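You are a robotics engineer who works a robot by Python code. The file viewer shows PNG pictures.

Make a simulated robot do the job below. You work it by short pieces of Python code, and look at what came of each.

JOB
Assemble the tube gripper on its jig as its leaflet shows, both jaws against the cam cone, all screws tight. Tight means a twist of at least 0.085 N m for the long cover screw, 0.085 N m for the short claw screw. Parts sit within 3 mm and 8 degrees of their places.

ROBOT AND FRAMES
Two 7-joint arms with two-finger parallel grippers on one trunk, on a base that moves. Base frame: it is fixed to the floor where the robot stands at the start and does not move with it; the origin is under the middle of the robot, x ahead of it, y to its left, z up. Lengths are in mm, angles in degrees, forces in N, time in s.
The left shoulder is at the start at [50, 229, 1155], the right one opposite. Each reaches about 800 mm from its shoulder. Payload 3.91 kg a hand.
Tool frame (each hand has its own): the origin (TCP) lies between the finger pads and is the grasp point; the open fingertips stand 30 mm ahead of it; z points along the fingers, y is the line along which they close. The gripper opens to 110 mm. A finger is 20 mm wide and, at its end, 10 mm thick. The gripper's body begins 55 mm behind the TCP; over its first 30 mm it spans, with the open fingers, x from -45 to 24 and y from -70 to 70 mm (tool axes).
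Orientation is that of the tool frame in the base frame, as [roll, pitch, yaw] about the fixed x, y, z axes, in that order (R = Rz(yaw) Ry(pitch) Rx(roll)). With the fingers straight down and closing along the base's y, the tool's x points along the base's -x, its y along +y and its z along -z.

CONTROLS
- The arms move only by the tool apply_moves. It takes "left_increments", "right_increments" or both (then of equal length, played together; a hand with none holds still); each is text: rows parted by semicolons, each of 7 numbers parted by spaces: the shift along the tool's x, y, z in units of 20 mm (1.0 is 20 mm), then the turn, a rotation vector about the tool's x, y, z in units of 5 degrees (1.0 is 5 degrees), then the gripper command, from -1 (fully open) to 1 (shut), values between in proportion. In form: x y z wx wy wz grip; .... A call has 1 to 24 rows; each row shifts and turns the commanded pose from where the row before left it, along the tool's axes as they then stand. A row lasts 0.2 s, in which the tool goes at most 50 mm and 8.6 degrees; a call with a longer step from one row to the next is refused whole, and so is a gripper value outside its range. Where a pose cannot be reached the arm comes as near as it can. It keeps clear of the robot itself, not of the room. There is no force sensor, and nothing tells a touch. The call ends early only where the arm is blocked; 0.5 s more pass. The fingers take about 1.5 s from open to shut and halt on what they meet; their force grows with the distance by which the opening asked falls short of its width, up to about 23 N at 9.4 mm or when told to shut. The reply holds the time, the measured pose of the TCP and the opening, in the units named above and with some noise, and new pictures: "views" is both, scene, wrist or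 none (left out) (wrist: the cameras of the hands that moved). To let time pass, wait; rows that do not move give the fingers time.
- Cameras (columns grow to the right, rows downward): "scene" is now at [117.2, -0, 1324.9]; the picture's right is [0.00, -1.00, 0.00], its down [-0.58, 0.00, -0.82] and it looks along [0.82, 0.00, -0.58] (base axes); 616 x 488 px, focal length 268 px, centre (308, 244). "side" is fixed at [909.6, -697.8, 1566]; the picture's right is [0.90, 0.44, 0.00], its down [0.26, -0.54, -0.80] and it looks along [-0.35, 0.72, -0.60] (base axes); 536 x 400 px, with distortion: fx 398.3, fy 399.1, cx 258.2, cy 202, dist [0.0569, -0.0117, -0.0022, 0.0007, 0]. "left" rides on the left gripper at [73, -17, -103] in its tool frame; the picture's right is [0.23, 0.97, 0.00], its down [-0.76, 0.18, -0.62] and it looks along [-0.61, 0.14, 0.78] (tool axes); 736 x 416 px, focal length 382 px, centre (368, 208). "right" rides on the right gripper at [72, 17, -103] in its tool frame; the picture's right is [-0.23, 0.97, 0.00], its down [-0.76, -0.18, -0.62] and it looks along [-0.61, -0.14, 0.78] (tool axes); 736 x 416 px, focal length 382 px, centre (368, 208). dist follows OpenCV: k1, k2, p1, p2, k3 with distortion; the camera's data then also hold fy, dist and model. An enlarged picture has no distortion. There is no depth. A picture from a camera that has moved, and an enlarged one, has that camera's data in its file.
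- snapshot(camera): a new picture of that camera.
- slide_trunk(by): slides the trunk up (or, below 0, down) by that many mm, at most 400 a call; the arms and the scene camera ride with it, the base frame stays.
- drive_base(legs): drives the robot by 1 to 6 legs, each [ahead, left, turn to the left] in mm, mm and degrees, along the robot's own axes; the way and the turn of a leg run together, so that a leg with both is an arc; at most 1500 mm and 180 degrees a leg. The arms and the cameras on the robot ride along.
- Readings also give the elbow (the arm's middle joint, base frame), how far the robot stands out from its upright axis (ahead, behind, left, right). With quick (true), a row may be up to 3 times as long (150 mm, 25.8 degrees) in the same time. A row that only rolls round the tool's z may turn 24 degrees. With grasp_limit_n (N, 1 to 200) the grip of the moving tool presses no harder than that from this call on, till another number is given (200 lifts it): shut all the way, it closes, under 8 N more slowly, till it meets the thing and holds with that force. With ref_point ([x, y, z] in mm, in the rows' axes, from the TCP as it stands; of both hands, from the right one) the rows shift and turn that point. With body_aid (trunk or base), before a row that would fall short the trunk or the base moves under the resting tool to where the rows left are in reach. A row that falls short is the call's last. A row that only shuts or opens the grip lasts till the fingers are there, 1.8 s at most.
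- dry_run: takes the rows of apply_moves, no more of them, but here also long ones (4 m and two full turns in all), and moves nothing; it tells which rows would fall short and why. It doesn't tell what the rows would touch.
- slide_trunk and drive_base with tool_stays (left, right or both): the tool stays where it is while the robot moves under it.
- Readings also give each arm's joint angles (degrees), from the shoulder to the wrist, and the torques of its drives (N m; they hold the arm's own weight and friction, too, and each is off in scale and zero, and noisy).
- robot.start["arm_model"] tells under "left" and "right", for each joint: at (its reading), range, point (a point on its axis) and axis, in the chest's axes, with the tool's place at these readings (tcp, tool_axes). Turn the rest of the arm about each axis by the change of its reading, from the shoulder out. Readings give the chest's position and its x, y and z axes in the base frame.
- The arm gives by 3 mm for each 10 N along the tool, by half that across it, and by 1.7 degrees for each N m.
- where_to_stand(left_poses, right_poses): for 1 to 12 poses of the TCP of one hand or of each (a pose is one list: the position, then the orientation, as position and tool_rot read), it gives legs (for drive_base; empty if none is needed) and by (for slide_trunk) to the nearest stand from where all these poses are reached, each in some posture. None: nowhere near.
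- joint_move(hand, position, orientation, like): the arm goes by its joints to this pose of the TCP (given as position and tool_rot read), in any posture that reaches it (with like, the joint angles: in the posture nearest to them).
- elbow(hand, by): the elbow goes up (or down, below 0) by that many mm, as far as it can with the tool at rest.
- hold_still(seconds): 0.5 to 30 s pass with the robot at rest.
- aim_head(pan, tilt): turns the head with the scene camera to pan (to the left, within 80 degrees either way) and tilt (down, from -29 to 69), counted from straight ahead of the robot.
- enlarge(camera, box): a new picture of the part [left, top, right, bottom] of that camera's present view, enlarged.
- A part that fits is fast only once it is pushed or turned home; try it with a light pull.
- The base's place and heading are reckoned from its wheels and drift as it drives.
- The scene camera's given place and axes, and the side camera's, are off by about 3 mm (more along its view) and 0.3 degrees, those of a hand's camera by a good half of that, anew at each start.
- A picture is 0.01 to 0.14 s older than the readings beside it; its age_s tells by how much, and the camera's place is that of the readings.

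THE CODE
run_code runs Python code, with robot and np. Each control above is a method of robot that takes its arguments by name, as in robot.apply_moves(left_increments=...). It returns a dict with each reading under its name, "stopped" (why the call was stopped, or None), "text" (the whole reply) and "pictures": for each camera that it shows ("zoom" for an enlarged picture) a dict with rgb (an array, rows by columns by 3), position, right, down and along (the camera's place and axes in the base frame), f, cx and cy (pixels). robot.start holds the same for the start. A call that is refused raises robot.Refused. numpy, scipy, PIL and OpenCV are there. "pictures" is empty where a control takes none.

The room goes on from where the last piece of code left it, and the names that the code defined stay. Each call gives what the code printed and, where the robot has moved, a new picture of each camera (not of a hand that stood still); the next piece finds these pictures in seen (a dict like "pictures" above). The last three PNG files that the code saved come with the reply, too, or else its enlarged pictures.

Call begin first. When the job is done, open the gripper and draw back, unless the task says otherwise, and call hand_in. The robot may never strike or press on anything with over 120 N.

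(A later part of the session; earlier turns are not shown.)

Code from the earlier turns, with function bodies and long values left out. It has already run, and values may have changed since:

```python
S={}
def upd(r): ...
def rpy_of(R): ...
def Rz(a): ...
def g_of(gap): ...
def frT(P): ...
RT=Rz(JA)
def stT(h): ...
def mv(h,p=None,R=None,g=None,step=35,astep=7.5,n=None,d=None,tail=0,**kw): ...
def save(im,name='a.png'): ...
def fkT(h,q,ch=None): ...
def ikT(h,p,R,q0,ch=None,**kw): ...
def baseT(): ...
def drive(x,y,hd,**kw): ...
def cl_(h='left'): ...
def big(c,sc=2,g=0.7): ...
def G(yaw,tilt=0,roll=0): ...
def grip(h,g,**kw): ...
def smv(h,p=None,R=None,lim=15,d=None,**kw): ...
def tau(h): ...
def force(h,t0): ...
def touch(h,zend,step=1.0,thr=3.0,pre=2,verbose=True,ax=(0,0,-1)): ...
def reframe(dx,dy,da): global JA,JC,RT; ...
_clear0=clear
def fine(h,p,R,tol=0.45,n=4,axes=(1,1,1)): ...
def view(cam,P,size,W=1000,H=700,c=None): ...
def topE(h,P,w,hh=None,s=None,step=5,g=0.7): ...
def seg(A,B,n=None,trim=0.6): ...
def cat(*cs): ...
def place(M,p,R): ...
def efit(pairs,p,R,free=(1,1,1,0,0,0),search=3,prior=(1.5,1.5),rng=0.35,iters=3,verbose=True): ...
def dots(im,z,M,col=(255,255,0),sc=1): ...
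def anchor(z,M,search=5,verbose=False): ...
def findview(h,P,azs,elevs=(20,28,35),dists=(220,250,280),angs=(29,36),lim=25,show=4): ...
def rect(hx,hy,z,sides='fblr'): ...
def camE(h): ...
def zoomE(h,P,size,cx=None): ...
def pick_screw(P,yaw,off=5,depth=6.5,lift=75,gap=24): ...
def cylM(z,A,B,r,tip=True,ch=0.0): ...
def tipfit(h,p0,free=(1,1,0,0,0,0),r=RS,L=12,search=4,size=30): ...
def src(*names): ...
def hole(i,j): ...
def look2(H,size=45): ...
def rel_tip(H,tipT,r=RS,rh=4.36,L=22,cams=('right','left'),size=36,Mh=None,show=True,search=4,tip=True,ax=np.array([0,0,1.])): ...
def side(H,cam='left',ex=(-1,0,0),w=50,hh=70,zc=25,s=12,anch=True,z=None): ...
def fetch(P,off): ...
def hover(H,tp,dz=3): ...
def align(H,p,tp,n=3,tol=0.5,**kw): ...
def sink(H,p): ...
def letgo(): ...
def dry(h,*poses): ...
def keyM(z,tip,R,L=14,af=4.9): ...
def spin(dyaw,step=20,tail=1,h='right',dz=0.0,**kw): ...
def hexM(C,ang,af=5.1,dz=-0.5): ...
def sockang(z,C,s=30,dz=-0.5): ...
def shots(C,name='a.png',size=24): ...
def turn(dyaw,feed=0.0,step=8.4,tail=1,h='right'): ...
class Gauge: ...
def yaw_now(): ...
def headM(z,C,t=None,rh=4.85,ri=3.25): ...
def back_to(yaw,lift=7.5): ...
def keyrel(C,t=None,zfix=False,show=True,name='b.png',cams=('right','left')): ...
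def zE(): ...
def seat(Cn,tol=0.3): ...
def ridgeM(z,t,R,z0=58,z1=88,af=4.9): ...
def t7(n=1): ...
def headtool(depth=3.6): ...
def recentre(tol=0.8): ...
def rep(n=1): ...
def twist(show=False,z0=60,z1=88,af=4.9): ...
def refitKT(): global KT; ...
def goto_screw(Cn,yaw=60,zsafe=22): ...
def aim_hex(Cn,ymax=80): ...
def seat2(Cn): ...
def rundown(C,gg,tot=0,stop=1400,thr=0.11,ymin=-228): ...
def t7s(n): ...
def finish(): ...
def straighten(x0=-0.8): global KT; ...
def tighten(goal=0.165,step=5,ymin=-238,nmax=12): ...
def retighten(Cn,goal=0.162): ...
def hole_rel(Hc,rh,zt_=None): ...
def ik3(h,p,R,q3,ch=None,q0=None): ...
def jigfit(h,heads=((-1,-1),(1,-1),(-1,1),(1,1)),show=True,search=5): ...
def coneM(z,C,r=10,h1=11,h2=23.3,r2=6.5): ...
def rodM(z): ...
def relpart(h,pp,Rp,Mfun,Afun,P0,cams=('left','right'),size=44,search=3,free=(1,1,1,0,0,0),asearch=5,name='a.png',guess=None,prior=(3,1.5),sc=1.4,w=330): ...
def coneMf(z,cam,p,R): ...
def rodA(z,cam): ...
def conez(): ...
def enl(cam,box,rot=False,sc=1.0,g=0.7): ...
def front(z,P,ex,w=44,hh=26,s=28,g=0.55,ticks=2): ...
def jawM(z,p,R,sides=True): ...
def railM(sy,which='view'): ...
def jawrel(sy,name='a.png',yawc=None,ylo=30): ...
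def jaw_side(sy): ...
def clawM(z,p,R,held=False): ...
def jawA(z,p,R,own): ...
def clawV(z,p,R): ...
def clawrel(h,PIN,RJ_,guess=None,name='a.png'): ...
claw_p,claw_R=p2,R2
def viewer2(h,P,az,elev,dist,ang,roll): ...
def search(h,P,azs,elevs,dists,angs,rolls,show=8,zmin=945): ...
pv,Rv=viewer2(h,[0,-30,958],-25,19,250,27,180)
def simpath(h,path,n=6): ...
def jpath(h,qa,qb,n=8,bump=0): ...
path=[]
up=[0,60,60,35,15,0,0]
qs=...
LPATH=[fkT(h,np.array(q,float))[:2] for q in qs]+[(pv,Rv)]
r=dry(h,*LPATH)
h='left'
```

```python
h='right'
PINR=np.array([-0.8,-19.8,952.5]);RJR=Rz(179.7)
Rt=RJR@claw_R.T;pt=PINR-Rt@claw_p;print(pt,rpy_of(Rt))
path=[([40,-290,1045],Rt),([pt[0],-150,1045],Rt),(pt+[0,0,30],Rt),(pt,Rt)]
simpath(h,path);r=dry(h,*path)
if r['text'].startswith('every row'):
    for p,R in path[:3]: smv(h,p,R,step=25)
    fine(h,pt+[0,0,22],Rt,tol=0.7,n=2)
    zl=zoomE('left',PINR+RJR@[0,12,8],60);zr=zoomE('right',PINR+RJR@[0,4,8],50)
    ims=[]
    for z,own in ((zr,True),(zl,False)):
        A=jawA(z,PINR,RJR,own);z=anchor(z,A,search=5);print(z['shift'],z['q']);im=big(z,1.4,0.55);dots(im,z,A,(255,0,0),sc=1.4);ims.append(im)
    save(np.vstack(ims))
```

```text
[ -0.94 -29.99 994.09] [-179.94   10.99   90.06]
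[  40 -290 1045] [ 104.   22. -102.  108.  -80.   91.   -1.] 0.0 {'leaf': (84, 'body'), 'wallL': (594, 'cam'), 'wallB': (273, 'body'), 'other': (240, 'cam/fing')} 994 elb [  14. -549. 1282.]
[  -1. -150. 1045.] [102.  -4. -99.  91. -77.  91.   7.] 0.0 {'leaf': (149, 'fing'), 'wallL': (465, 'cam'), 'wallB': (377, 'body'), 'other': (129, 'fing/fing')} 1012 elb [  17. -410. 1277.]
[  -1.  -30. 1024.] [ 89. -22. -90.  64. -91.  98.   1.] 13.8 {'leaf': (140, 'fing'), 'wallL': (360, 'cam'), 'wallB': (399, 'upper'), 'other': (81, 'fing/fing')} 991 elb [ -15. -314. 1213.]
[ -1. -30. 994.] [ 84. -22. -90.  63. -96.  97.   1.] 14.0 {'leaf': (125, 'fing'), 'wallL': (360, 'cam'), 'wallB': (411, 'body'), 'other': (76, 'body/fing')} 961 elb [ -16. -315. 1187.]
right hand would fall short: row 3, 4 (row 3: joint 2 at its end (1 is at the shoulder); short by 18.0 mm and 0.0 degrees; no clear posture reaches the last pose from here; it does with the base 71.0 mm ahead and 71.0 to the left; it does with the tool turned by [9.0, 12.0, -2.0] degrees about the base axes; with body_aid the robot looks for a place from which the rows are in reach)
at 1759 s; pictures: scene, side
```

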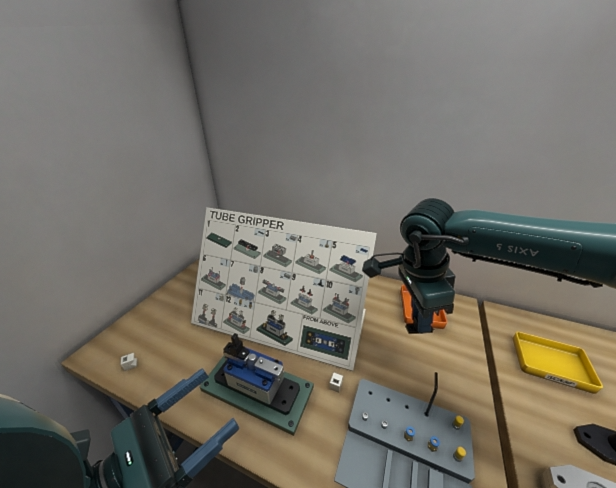

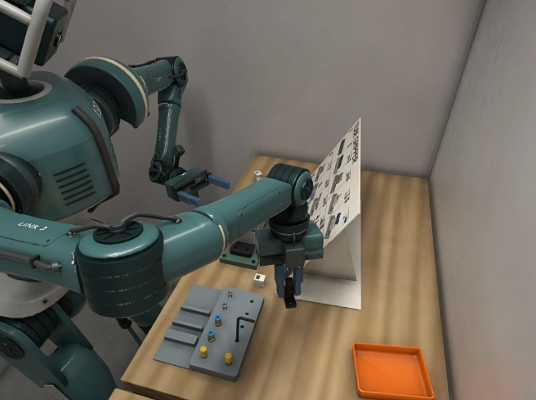

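```python
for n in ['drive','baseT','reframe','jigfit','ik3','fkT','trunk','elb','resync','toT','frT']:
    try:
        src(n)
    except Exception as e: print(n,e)
print(baseT());print({k:v for k,v in S.items() if 'chest' in k or 'base' in k or 'out' in k or 'trunk' in k})
```

```text
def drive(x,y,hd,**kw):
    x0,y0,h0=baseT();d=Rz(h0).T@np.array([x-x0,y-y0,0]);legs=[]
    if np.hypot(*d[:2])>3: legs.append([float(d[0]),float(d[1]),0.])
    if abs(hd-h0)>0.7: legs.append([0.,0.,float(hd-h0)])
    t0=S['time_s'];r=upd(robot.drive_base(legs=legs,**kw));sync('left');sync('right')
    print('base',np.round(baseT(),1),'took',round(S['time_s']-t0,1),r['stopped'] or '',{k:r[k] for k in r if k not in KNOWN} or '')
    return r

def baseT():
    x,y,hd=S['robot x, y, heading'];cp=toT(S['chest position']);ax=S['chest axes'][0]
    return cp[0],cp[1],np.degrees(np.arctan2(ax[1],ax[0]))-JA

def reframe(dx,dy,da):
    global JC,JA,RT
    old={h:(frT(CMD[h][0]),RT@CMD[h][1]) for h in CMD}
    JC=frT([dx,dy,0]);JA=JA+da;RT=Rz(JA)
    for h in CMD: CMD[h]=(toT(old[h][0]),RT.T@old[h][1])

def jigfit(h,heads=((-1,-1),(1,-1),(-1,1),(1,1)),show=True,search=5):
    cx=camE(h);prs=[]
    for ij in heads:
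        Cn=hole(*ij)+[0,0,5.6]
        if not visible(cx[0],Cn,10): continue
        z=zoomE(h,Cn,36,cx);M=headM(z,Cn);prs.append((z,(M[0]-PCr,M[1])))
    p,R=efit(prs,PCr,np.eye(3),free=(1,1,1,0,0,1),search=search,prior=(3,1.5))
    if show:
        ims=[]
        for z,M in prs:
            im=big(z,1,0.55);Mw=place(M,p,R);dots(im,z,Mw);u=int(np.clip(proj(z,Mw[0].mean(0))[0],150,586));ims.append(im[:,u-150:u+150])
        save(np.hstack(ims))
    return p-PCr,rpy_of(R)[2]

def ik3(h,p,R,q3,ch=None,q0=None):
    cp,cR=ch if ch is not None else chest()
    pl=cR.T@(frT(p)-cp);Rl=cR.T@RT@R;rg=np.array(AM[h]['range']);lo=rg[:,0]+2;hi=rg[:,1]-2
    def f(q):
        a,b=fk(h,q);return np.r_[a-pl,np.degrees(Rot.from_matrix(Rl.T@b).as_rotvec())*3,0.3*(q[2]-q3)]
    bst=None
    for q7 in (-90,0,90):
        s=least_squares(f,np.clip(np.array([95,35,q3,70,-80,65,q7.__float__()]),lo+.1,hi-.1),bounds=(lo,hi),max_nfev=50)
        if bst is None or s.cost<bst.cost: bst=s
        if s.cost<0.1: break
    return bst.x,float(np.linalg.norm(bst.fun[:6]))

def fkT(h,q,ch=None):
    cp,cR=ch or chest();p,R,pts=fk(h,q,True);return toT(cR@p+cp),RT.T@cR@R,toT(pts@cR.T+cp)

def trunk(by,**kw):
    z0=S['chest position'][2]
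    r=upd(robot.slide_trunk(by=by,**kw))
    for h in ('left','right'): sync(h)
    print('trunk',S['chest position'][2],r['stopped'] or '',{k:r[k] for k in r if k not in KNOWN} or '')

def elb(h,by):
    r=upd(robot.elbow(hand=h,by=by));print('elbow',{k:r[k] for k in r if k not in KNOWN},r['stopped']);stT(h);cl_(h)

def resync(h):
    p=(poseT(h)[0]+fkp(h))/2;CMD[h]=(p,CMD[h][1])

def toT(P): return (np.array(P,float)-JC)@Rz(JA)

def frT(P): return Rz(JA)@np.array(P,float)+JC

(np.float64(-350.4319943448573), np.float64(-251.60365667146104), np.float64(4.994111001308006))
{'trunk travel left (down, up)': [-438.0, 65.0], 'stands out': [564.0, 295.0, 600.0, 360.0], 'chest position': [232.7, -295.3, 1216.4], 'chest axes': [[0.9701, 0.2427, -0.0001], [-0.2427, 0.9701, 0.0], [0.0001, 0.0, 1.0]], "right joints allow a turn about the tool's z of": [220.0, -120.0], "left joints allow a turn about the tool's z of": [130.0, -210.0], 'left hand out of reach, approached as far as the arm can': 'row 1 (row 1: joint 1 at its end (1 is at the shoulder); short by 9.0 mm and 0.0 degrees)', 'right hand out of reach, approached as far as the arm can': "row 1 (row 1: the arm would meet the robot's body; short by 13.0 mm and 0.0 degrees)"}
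at 1759 s; pictures: none, as the robot has not moved
```

```python
def chT(x,y,hd,z=1216.4): return frT([x,y,z]),RT@Rz(hd)
qr=np.array([100,0,-100,80,-85,90,-60.]);ql=np.array(S['left_joint angles'],float)
RP=[(pt,Rt,0),([0,48,1075],G(0),-90),([0,48,1058],G(-200),110),([0,-50,1060],G(0),-90),([21,-214,913],G(0),-90),([69,-317,946],G(0),-90),([0,48,1000],G(0),-90)]
LP=[viewer2('left',[0,-35,958],-25,19,250,27,180),viewer2('left',[0,48,962],-25,19,250,27,180),viewer2('left',[0,48,962],-50,19,250,27,180)]
for x,y,hd in [(-352,-250,15),(-352,-250,25),(-352,-200,15),(-352,-200,25),(-352,-160,10),(-352,-160,20),(-352,-220,32),(-370,-180,25)]:
    ch=chT(x,y,hd);print('==',x,y,hd)
    t=''
    for p,R,q7 in RP:
        q0=qr.copy();q0[6]=q7;q,e,pts=ikT('right',p,R,q0,ch,w=0.02,margin=2);t+=' [%d %d %d %d %d e%.0f]'%(q[1],q[3],q[5],q[6],_clear0('right',q,ch,40)['leaf'][0],e)
    print(t);t=''
    for p,R in LP:
        q,e,pts=ikT('left',p,R,ql,ch,w=0.02,margin=2);t+=' %s e%.0f wall %d'%(np.round(q).astype(int),e,_clear0('left',q,ch,40)['wallL'][0])
    print(t)
```

```text
== -352 -250 15
 [-14 68 91 7 115 e0] [-20 56 90 -87 171 e5] [-20 56 89 112 155 e5] [-2 84 86 -78 169 e0] [25 111 72 -77 90 e0] [46 116 73 -93 132 e0] [-20 56 87 -87 134 e5]
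 [  33   79 -104  131 -109  -57  -37] e0 wall 98 [  35   89 -101  124 -119  -59  -15] e0 wall 96 [  48   85  -98  102 -153  -66   29] e0 wall 93
== -352 -250 25
 [-1 80 89 15 115 e0] [-8 67 88 -79 170 e0] [-8 67 87 120 154 e0] [10 95 85 -70 169 e0] [38 119 72 -70 90 e0] [61 125 74 -89 132 e0] [-8 67 82 -79 134 e0]
 [  41   70 -103  128 -109  -46  -32] e0 wall 112 [  45   80 -101  121 -122  -48   -8] e0 wall 109 [  67   72 -112   96 -154  -64   34] e0 wall 98
== -352 -200 15
 [-4 83 89 11 115 e0] [-11 71 88 -82 170 e0] [-11 71 87 117 154 e0] [6 96 85 -75 169 e0] [34 118 71 -79 90 e0] [55 120 73 -99 132 e0] [-12 71 82 -81 134 e0]
 [  31   70 -105  134 -102  -57  -50] e0 wall 57 [  35   84 -103  129 -113  -57  -28] e0 wall 45 [  48   84 -100  110 -150  -59   22] e0 wall 43
== -352 -200 25
 [7 93 87 19 115 e0] [1 82 87 -74 170 e0] [1 82 86 125 154 e0] [18 106 84 -68 169 e0] [48 126 71 -73 90 e0] [72 129 75 -97 132 e0] [0 83 81 -73 134 e0]
 [  38   63 -103  131 -100  -46  -47] e0 wall 72 [  43   75 -102  126 -114  -46  -22] e0 wall 59 [  67   71 -113  105 -151  -56   27] e0 wall 49
== -352 -160 10
 [-3 88 89 10 115 e0] [-10 77 88 -83 170 e0] [-10 77 86 117 154 e0] [8 100 85 -78 169 e0] [36 118 71 -85 90 e0] [55 118 73 -106 132 e0] [-10 77 82 -82 134 e0]
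 [  26   65 -106  136  -98  -63  -62] e0 wall 30 [  30   81 -106  134 -108  -63  -41] e0 wall 4 [  41   87  -99  117 -143  -56   10] e0 wall 0
== -352 -160 20
 [8 98 87 17 115 e0] [2 87 87 -75 170 e0] [2 88 85 125 154 e0] [19 109 84 -71 169 e0] [49 126 71 -79 90 e0] [72 126 75 -104 132 e0] [1 88 81 -74 134 e0]
 [  32   59 -104  134  -95  -52  -60] e0 wall 38 [  37   74 -103  131 -107  -50  -37] e0 wall 14 [  58   76 -109  113 -147  -51   18] e0 wall 5
== -352 -220 32
 [13 96 87 22 115 e0] [7 84 87 -70 170 e0] [7 85 85 129 154 e0] [24 108 84 -64 169 e0] [53 129 72 -68 90 e0] [80 133 76 -93 132 e0] [6 85 81 -69 134 e0]
 [  43   60 -103  127 -104  -40  -38] e0 wall 101 [  51   69 -104  121 -119  -42  -12] e0 wall 90 [  76   60 -122   97 -149  -60   31] e0 wall 75
== -370 -180 25
 [12 96 87 17 115 e0] [5 85 87 -76 170 e0] [5 85 86 124 154 e0] [23 107 85 -71 169 e0] [52 125 71 -79 90 e0] [75 126 75 -103 132 e0] [5 85 81 -75 134 e0]
 [  38   57 -103  130  -94  -46  -53] e0 wall 59 [  43   70 -101  126 -108  -44  -29] e0 wall 40 [  69   67 -116  106 -147  -53   24] e0 wall 28
at 1759 s; pictures: none, as the robot has not moved
```

```python
h='right'
smv(h,[0,-330,1060],G(-100,11),step=25)
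x0,y0,h0=baseT()
drive(x0,y0,25);stT('left');stT('right');cl_('left');cl_('right')
r=upd(robot.aim_head(pan=0,tilt=35))
```

```text
right p [   0.34 -329.16 1060.5 ] err [0.34 0.84 0.5 ] rerr [ 0.26 -0.25  0.19] gap 19.4 j [ 106   30 -101  120  -77   91   12] elb [  -2. -592. 1292.] t 1761.3 
base [-351.3 -251.6   24.6] took 1.7  
left p [-216.46   70.02  980.5 ] err [0. 0. 0.] rerr [0. 0. 0.] gap 89.7 j [  27   85 -108  132 -111  -70  -39] elb [-514.  263. 1168.] t 1763.0 
right p [   5.15 -206.79 1060.5 ] err [0. 0. 0.] rerr [0. 0. 0.] gap 19.4 j [ 106   30 -101  120  -77   92   12] elb [  92. -457. 1292.] t 1763.0 
{'leaf': (302, 'fing'), 'wallL': (119, 'upper'), 'wallB': (647, 'fing'), 'other': (261, 'fing/cam')}
{'leaf': (165, 'fing'), 'wallL': (521, 'cam'), 'wallB': (321, 'upper'), 'other': (261, 'cam/fing')}
at 1764 s; pictures: scene, right, left, side
```

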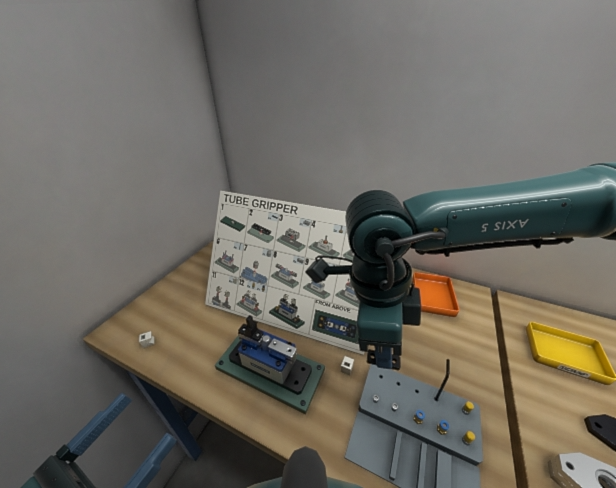

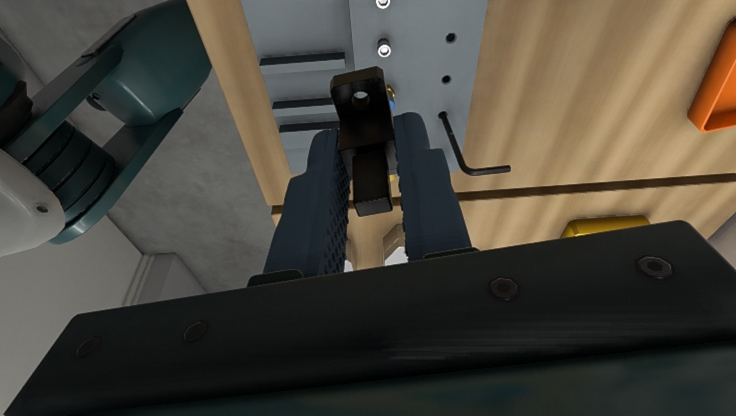

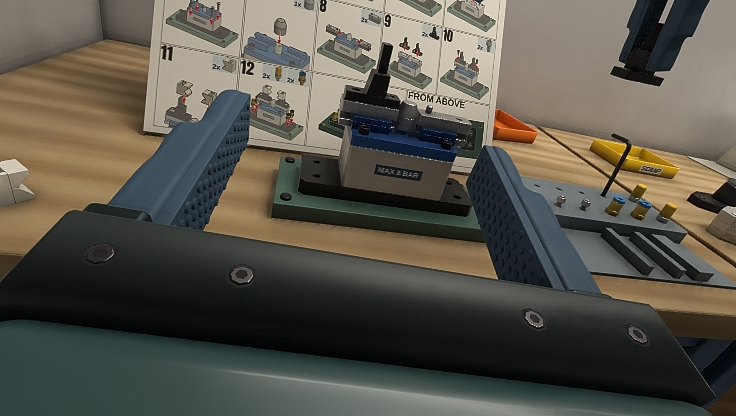

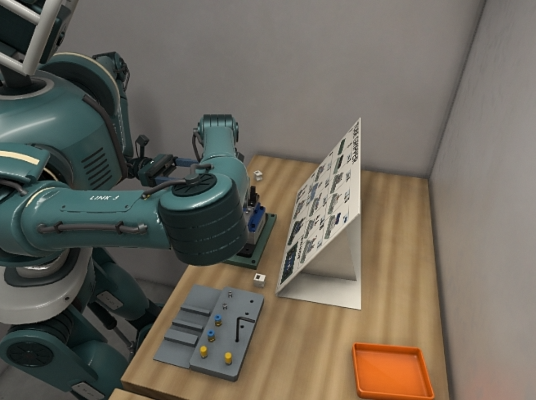

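```python
pv,Rv=viewer2('left',[0,-30,958],-15,19,250,27,180)
simpath('left',[(pv,Rv)]);r=dry('left',(pv,Rv))
smv('left',pv,Rv,step=20)
h='right'
path=[([pt[0],-150,1055],Rt),(pt+[0,0,50],Rt),(pt,Rt)]
simpath(h,path);r=dry(h,*path)
if r['text'].startswith('every row'):
    for p,R in path[:2]: smv(h,p,R,step=25)
print(jigfit('left',heads=((-1,-1),(-1,1))))
print(jigfit('right',heads=((-1,-1),(1,-1))))
```

```text
[-124.  -15.  982.] [  34.   66. -102.  132.  -96.  -54.  -52.] 0.0 {'leaf': (218, 'fing'), 'wallL': (118, 'upper'), 'wallB': (546, 'fing'), 'other': (164, 'fing/fing')} 908 elb [-447.  259. 1096.]
every row is in reach
left p [-126.13  -16.36  981.5 ] err [-2.35 -1.83 -0.28] rerr [-0.06 -0.29 -0.05] gap 89.7 j [  32   66 -100  132  -97  -54  -52] elb [-448.  258. 1092.] t 1766.0 
[  -1. -150. 1055.] [ 104.   20. -101.  109.  -75.   91.   21.] 0.0 {'leaf': (161, 'fing'), 'wallL': (465, 'cam'), 'wallB': (320, 'upper'), 'other': (119, 'fing/fing')} 1022 elb [  89. -397. 1288.]
[  -1.  -30. 1044.] [ 101.   -2. -100.   80.  -75.   92.   14.] 0.0 {'leaf': (149, 'fing'), 'wallL': (345, 'cam'), 'wallB': (325, 'upper'), 'other': (83, 'fing/fing')} 1011 elb [  55. -286. 1271.]
[ -1. -30. 994.] [  96.   -2. -104.   80.  -79.   88.   15.] 0.0 {'leaf': (124, 'fing'), 'wallL': (345, 'cam'), 'wallB': (356, 'upper'), 'other': (68, 'body/fing')} 961 elb [  56. -282. 1245.]
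every row is in reach
right p [  -0.74 -149.65 1053.6 ] err [ 0.2   0.35 -1.4 ] rerr [ 0.19  0.13 -0.14] gap 19.4 j [ 104   20 -100  109  -75   91   21] elb [  89. -398. 1287.] t 1767.2 
right p [  -1.13  -30.71 1044.  ] err [-0.19 -0.72 -0.09] rerr [-0.01  0.13  0.06] gap 19.4 j [ 100   -1 -100   80  -76   92   15] elb [  55. -286. 1270.] t 1768.7 
efit [ -2.92  -0.4  928.93] [0.   0.   8.05] q 0.42
(array([-2.63,  0.05, -1.6 ]), np.float64(8.052166645806063))
efit [  1.45  -2.8  931.09] [ 0.    0.   -1.26] q 0.90
(array([ 1.73, -2.36,  0.56]), np.float64(-1.2569327439143843))
at 1769 s; pictures: scene, right, left, side, a.png
```

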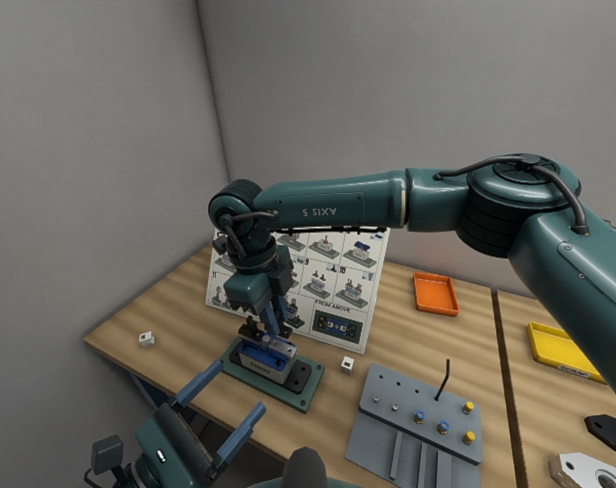

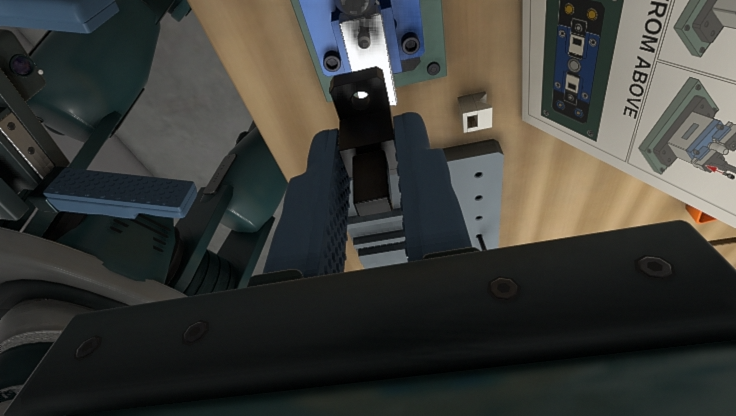

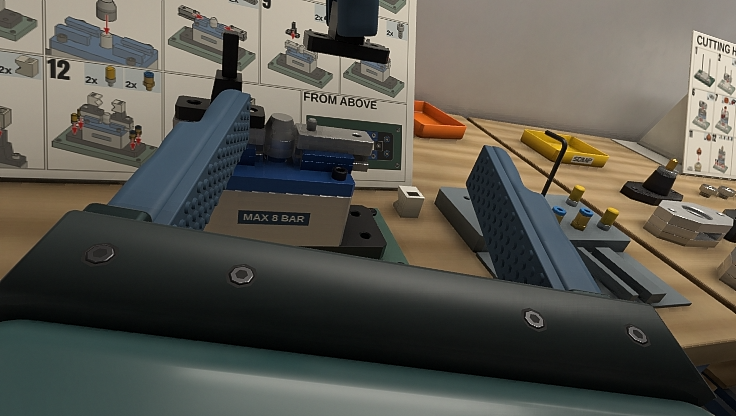

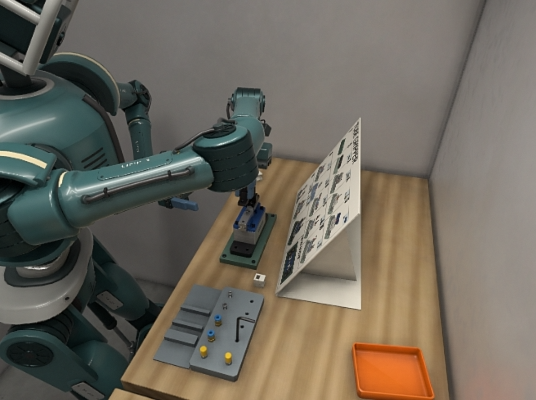

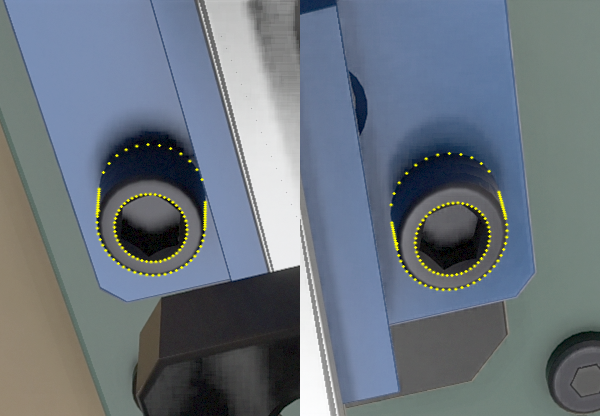

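```python
h='right'
im,z=topE(h,[0,-30,952.5],70,s=12,g=1.0)
z2=zoomE(h,[0,-30,940],80)
M=cat(seg([-9.8,-13,952.5],[-9.8,-36,952.5]),seg([9.8,-13,952.5],[9.8,-55,952.5]))
M=(M[0]-[0,-20,952.5],M[1])
print(efit([(z2,M)],[1,-22,952.5],np.eye(3),free=(1,0,0,0,0,1),search=2,prior=(3,3))[0])
im2,_=topE(h,[0,-30,930.5],70,s=12,g=0.8)
save(np.hstack([im,im2]))
```

```text
efit [  0.84 -22.   952.5 ] [ 0.    0.   -0.19] q 0.55
[  0.84 -22.   952.5 ]
at 1769 s; pictures: a.png
```

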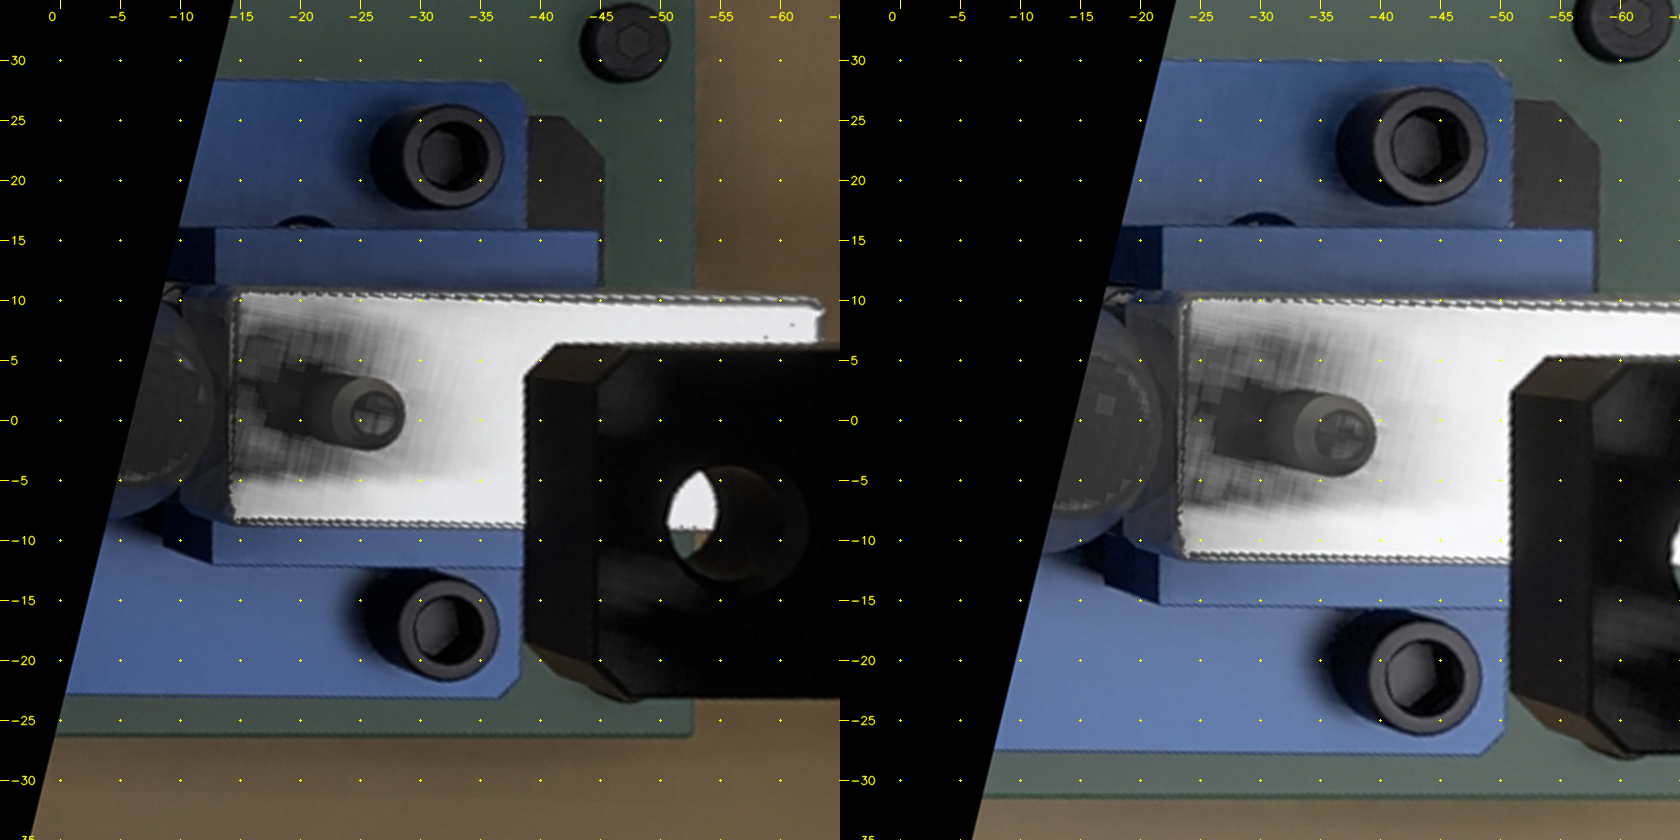

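```python
h='right'
reframe(1.5,-2.2,-0.4)
Rt=RJR@claw_R.T;pt=PINR-Rt@claw_p
smv(h,pt+[0,0,25],Rt,step=12)
fine(h,pt+[0,0,14],Rt,tol=0.6,n=2)
p,R=clawrel(h,PINR,RJR)
```

```text
right p [  -0.32  -29.96 1018.3 ] err [ 0.62  0.03 -0.79] rerr [ 0.19  0.04 -0.02] gap 19.4 j [  98   -1 -102   81  -78   90   15] elb [  60. -284. 1254.] t 1769.6 
fine right err [ 0.26 -0.44 -0.12] [-0.21 -0.05 -0.09]
part [  2.03 -22.69 966.1 ] [  0.2   0.1 179.6] q 0.35 | est [ -0.5 -20.4 966.3]  right shift [ 2.8 -1.6  1. ] q 0.62 left shift [ 0.9 -0.3  0.3] q 0.49
claw-pin [-2.85  2.87 13.6 ]
at 1771 s; pictures: scene, right, side, a.png
```

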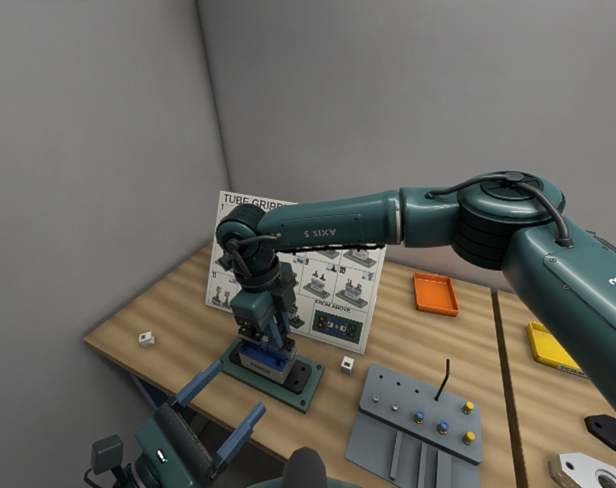

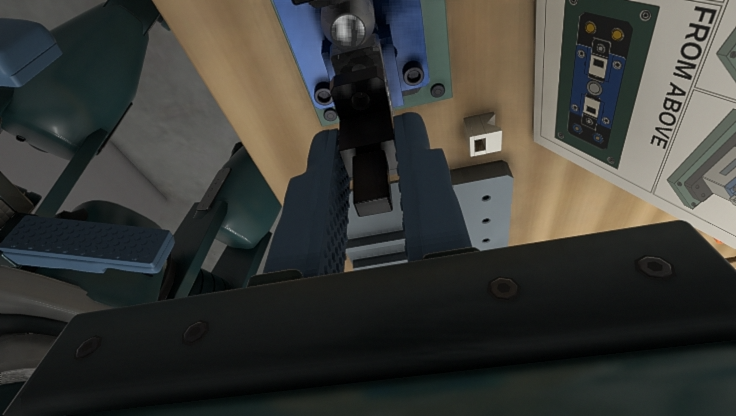

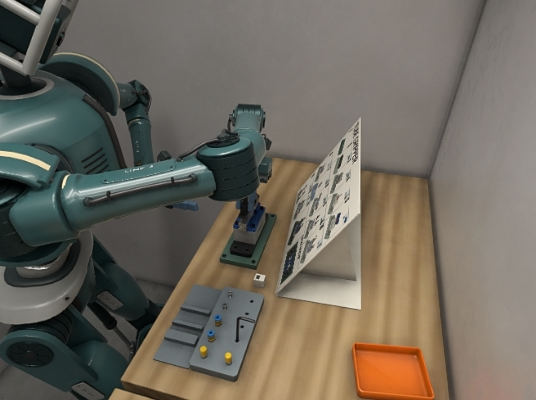

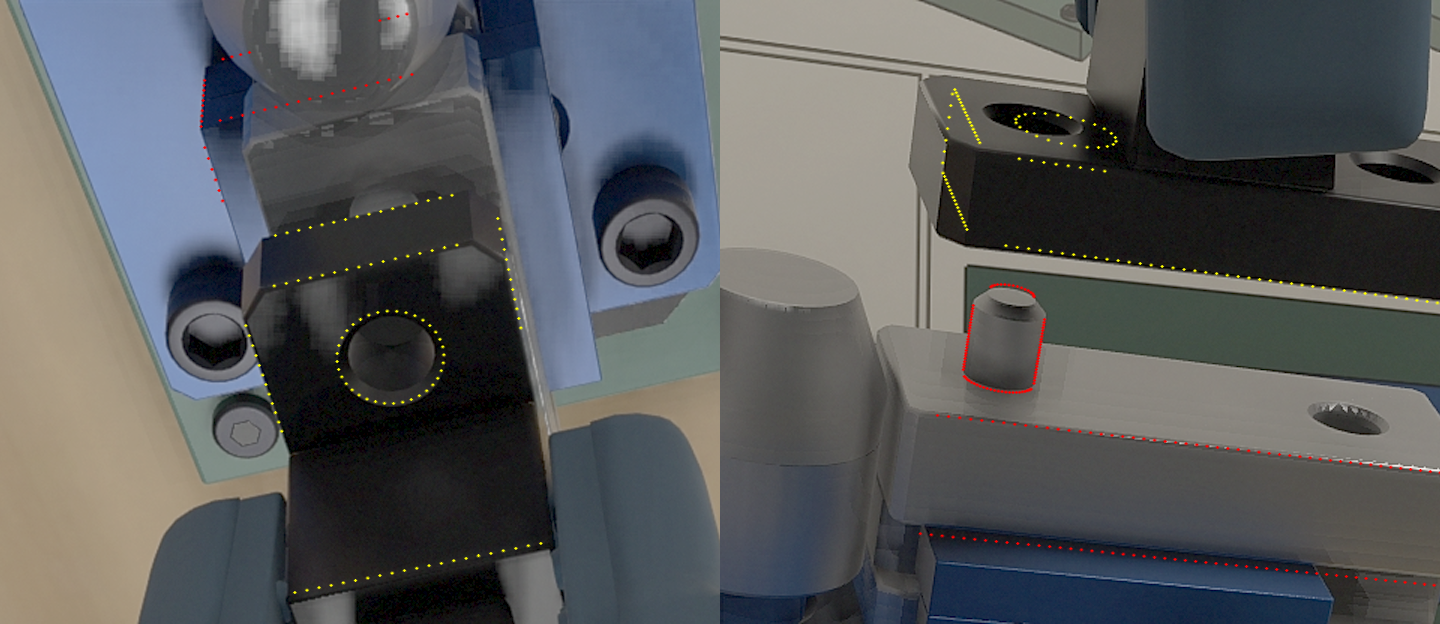

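```python
h='right';PINR=np.array([-0.55,-19.7,952.5])
def ownA(z):
    A=headM(z,hole(1,-1)+[0,0,5.6]);B=headM(z,hole(-1,-1)+[0,0,5.6]);k=B[0][:,0]<hole(-1,-1)[0]+1.5
    return cat(A,(B[0][k],B[1][k]))
def clawrel2(guess=None,name='a.png'):
    p,R=relpart('right',claw_p,claw_R,lambda z,cam,p,R: place(clawM(z,p,R,True),p,R) if cam=='right' else clawV(z,p,R),lambda z,cam: ownA(z) if cam=='right' else jawA(z,PINR,RJR,False),PINR+RJR@[0,8,6],cams=('right','left'),size=56,guess=guess,name=name,sc=1.5,w=400,asearch=3)
    print('claw-pin (T axes)',np.round(p-PINR,2));return p,R
p,R=clawrel2()
```

```text
part [ -0.03 -19.53 966.84] [  0.2   0.1 179.6] q 0.34 | est [ -0.5 -20.4 966.3]  right shift [ 0.4  0.4 -0.1] q 0.54 left shift [ 1.1 -0.1  0.3] q 0.51
claw-pin (T axes) [ 0.52  0.17 14.34]
at 1771 s; pictures: a.png
```

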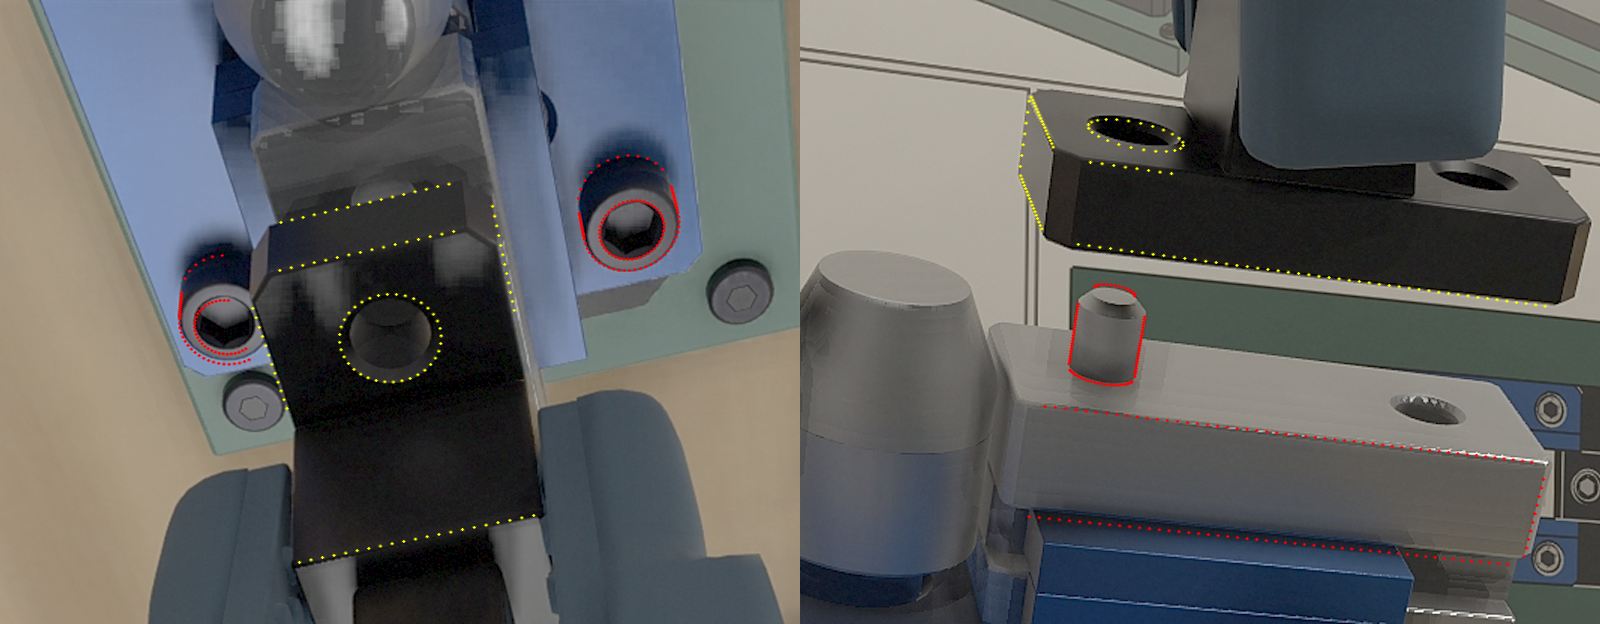

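```python
h='right'
e=PINR+[0,0,9]-p;mv(h,d=e,step=3,tail=1)
p,R=clawrel2(guess=p+e)
e=(PINR-p)*[1,1,0]
if np.linalg.norm(e)>0.3:
    mv(h,d=e,tail=1);p,R=clawrel2(guess=p+e)
```

```text
part [ -1.31 -18.9  962.5 ] [  0.2   0.2 179.7] q 0.50 | est [ -0.6 -19.7 961.5]  right shift [ 0.4  0.6 -0.7] q 0.57 left shift [ 1.1 -0.2  0.2] q 0.63
claw-pin (T axes) [-0.76  0.8  10.  ]
part [ -0.25 -19.65 961.9 ] [  0.2   0.1 179.7] q 0.48 | est [ -0.6 -19.7 962.5]  right shift [ 0.3  0.2 -0.6] q 0.51 left shift [ 1.3 -0.2  0.2] q 0.58
claw-pin (T axes) [0.3  0.05 9.4 ]
at 1772 s; pictures: scene, right, side, a.png
```

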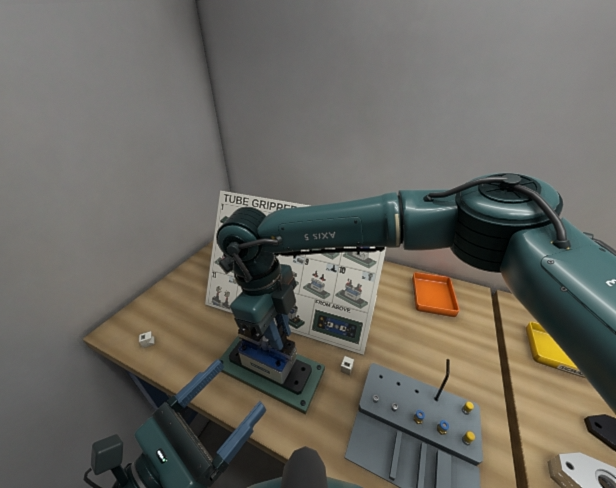

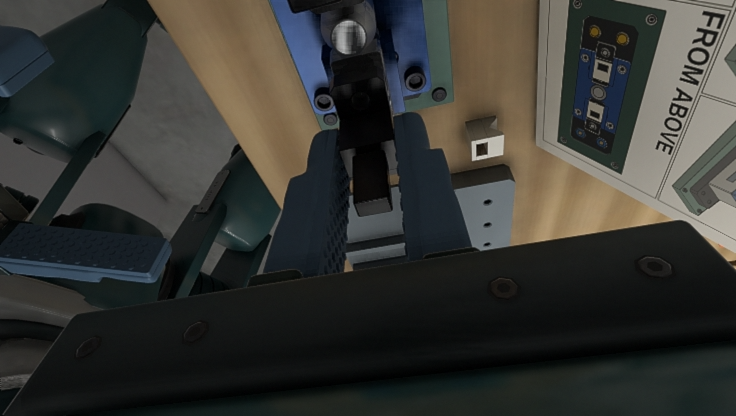

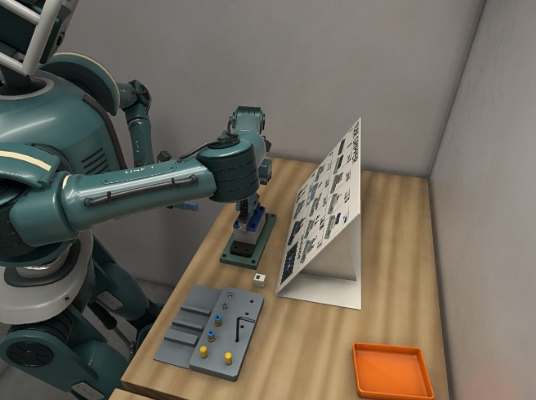

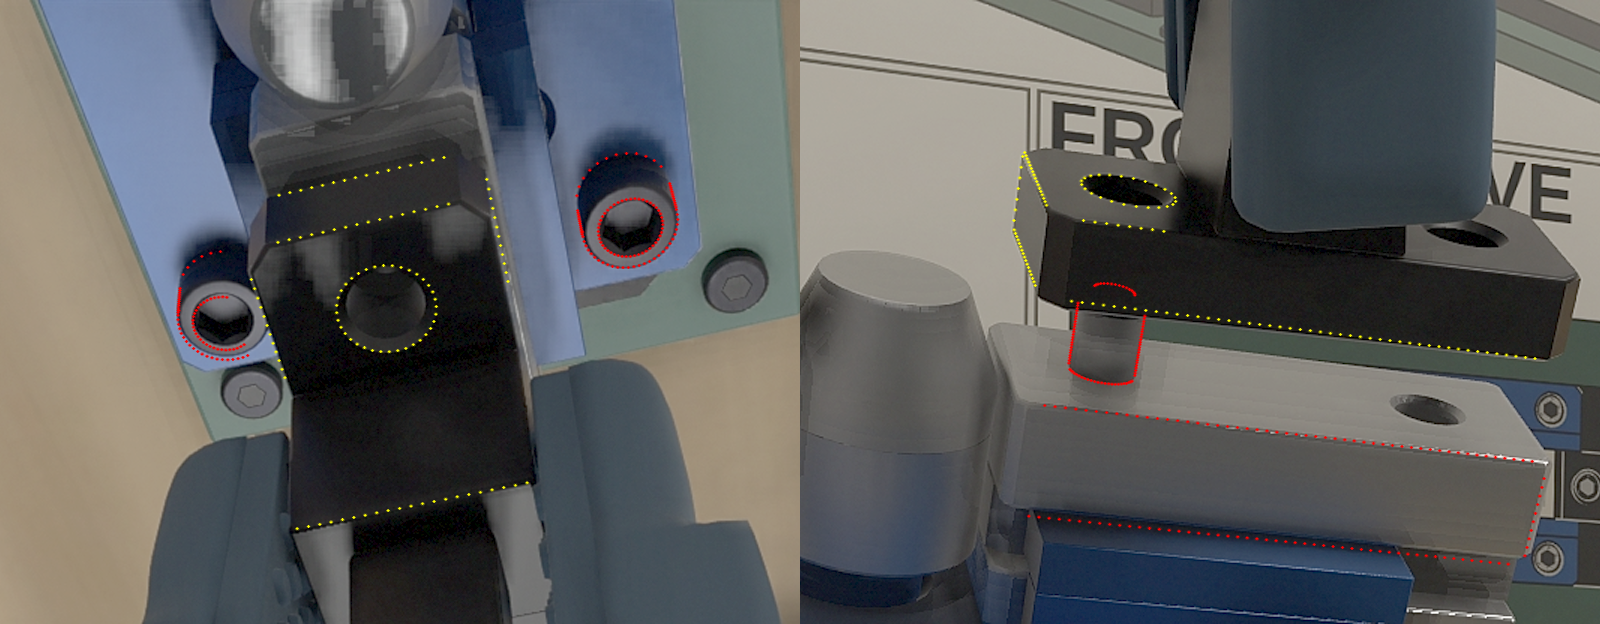

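```python
h='right'
z0=zE();hit=touch(h,11.5,step=0.8,thr=3.2);dz=zE()-z0;print('went',dz)
p,R=clawrel2(guess=p+[0,0,dz])
```

```text
touch True cmd [ -0.04 -30.87 994.53] fk [ -0.82 -31.35 994.62] F [ 0.6  0.4  0.9  0.3 -0.1  1.2  0.7  0.2  1.  -0.4  0.7  3.9]
went -8.294062690051192
part [  0.42 -20.99 952.22] [  0.2   0.2 179.7] q 0.45 | est [ -0.2 -19.6 953.6]  right shift [ 0.4  0.7 -0.9] q 0.53 left shift [0.3 0.3 0.5] q 0.41
claw-pin (T axes) [ 0.97 -1.29 -0.28]
at 1778 s; pictures: scene, right, side, a.png
```

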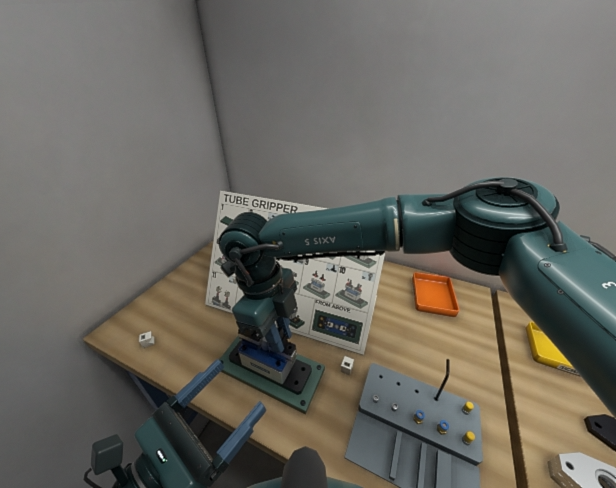

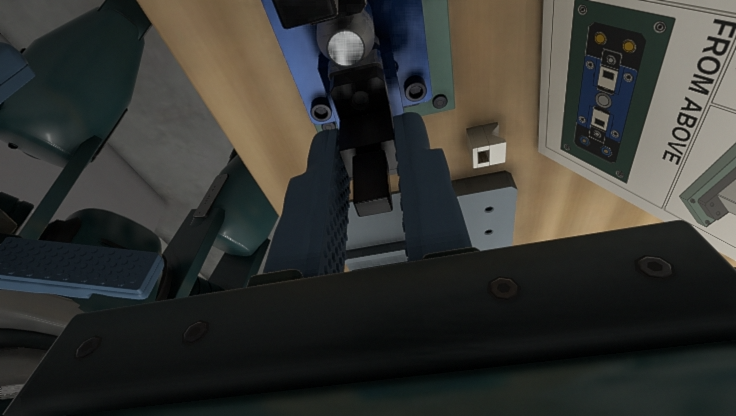

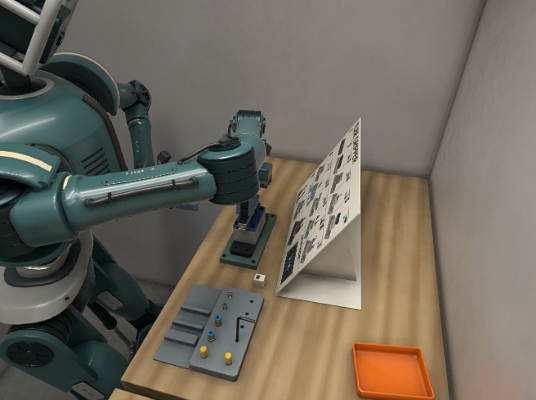

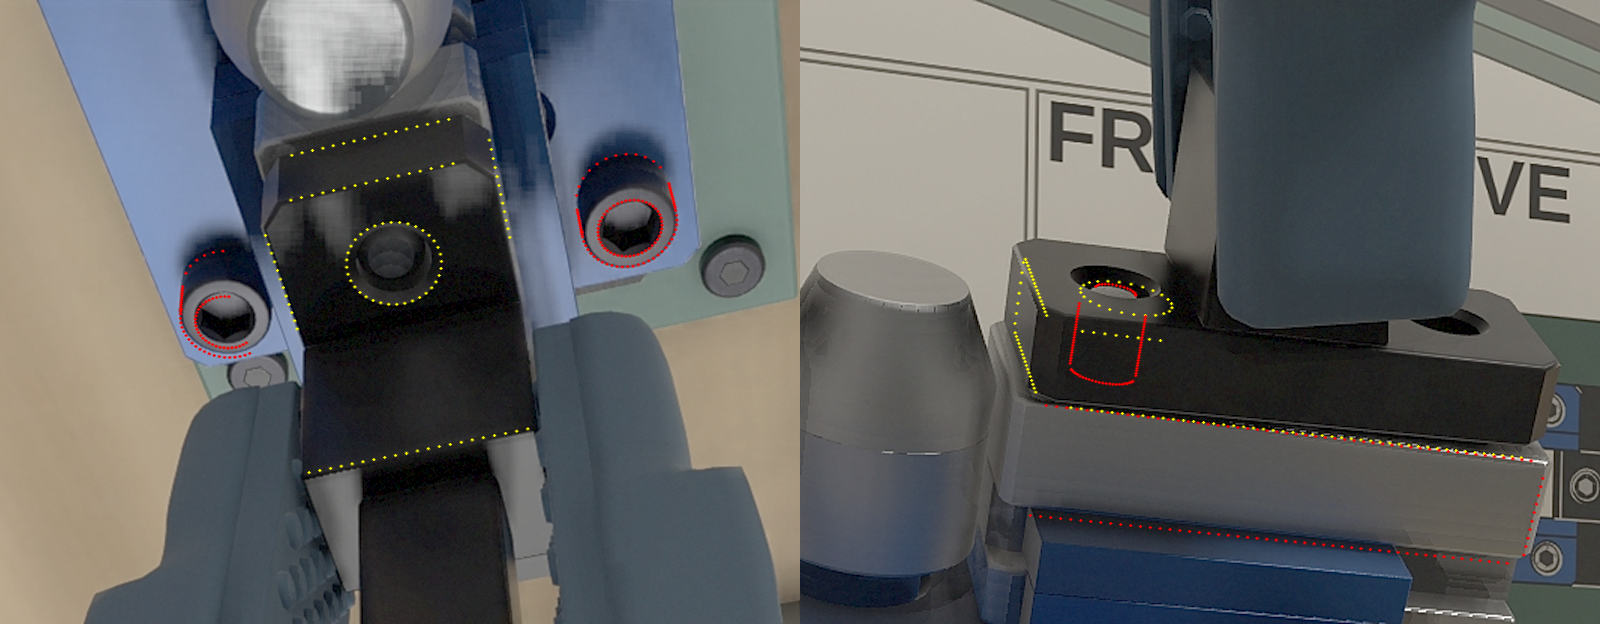

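```python
h='right'
t0=tau(h)
for i in range(3):
    mv(h,d=[0,0,-0.6],tail=1);print(np.round(force(h,t0),1),zE())
a=big(view('left',[0,-36,958],40,1200,600),1,0.55)
save(a)
```

```text
[0.1 0.2 1.4] 994.3603767410553
[0.1 0.1 1.5] 994.7380386018456
[-0.2 -1.2  4.8] 994.4662879173037
at 1779 s; pictures: scene, side, a.png
```

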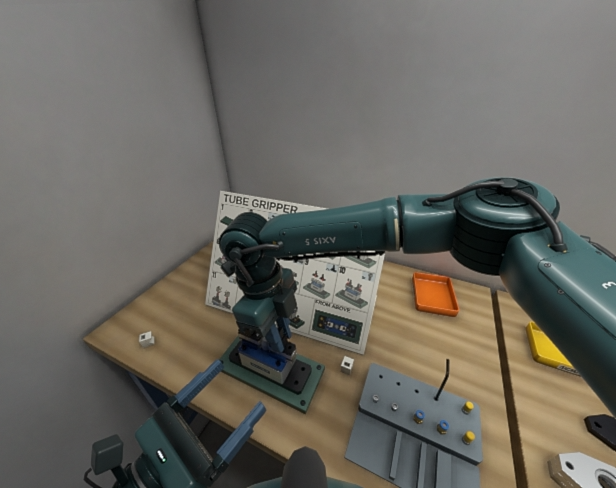

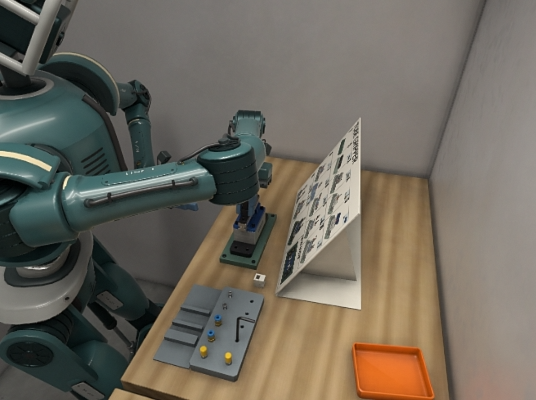

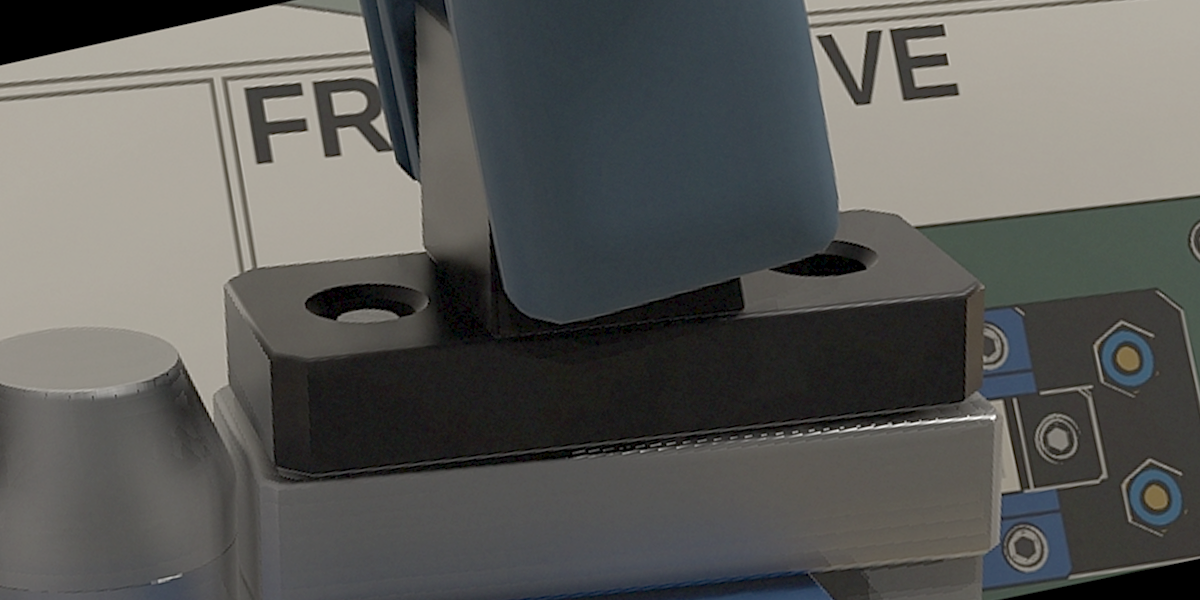

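```python
h='right'
mv(h,d=[0,0,2.0]);grip(h,g_of(34))
a=big(view('left',[0,-36,958],40,1200,600),1,0.55)
mv(h,d=[0,0,25],step=10);mv(h,d=[0,-10,35],step=20);stT(h)
b=big(view('left',[0,-36,958],40,1200,600),1,0.55)
save(np.vstack([a,b]))
```

```text
gap 34.4 
right p [  -1.1   -41.07 1054.  ] err [-1.06 -0.2  -0.73] rerr [ 0.07 -0.01 -0.36] gap 34.4 j [ 102    1 -100   84  -74   93   16] elb [  61. -297. 1280.] t 1782.3
at 1782 s; pictures: scene, right, side, a.png
```

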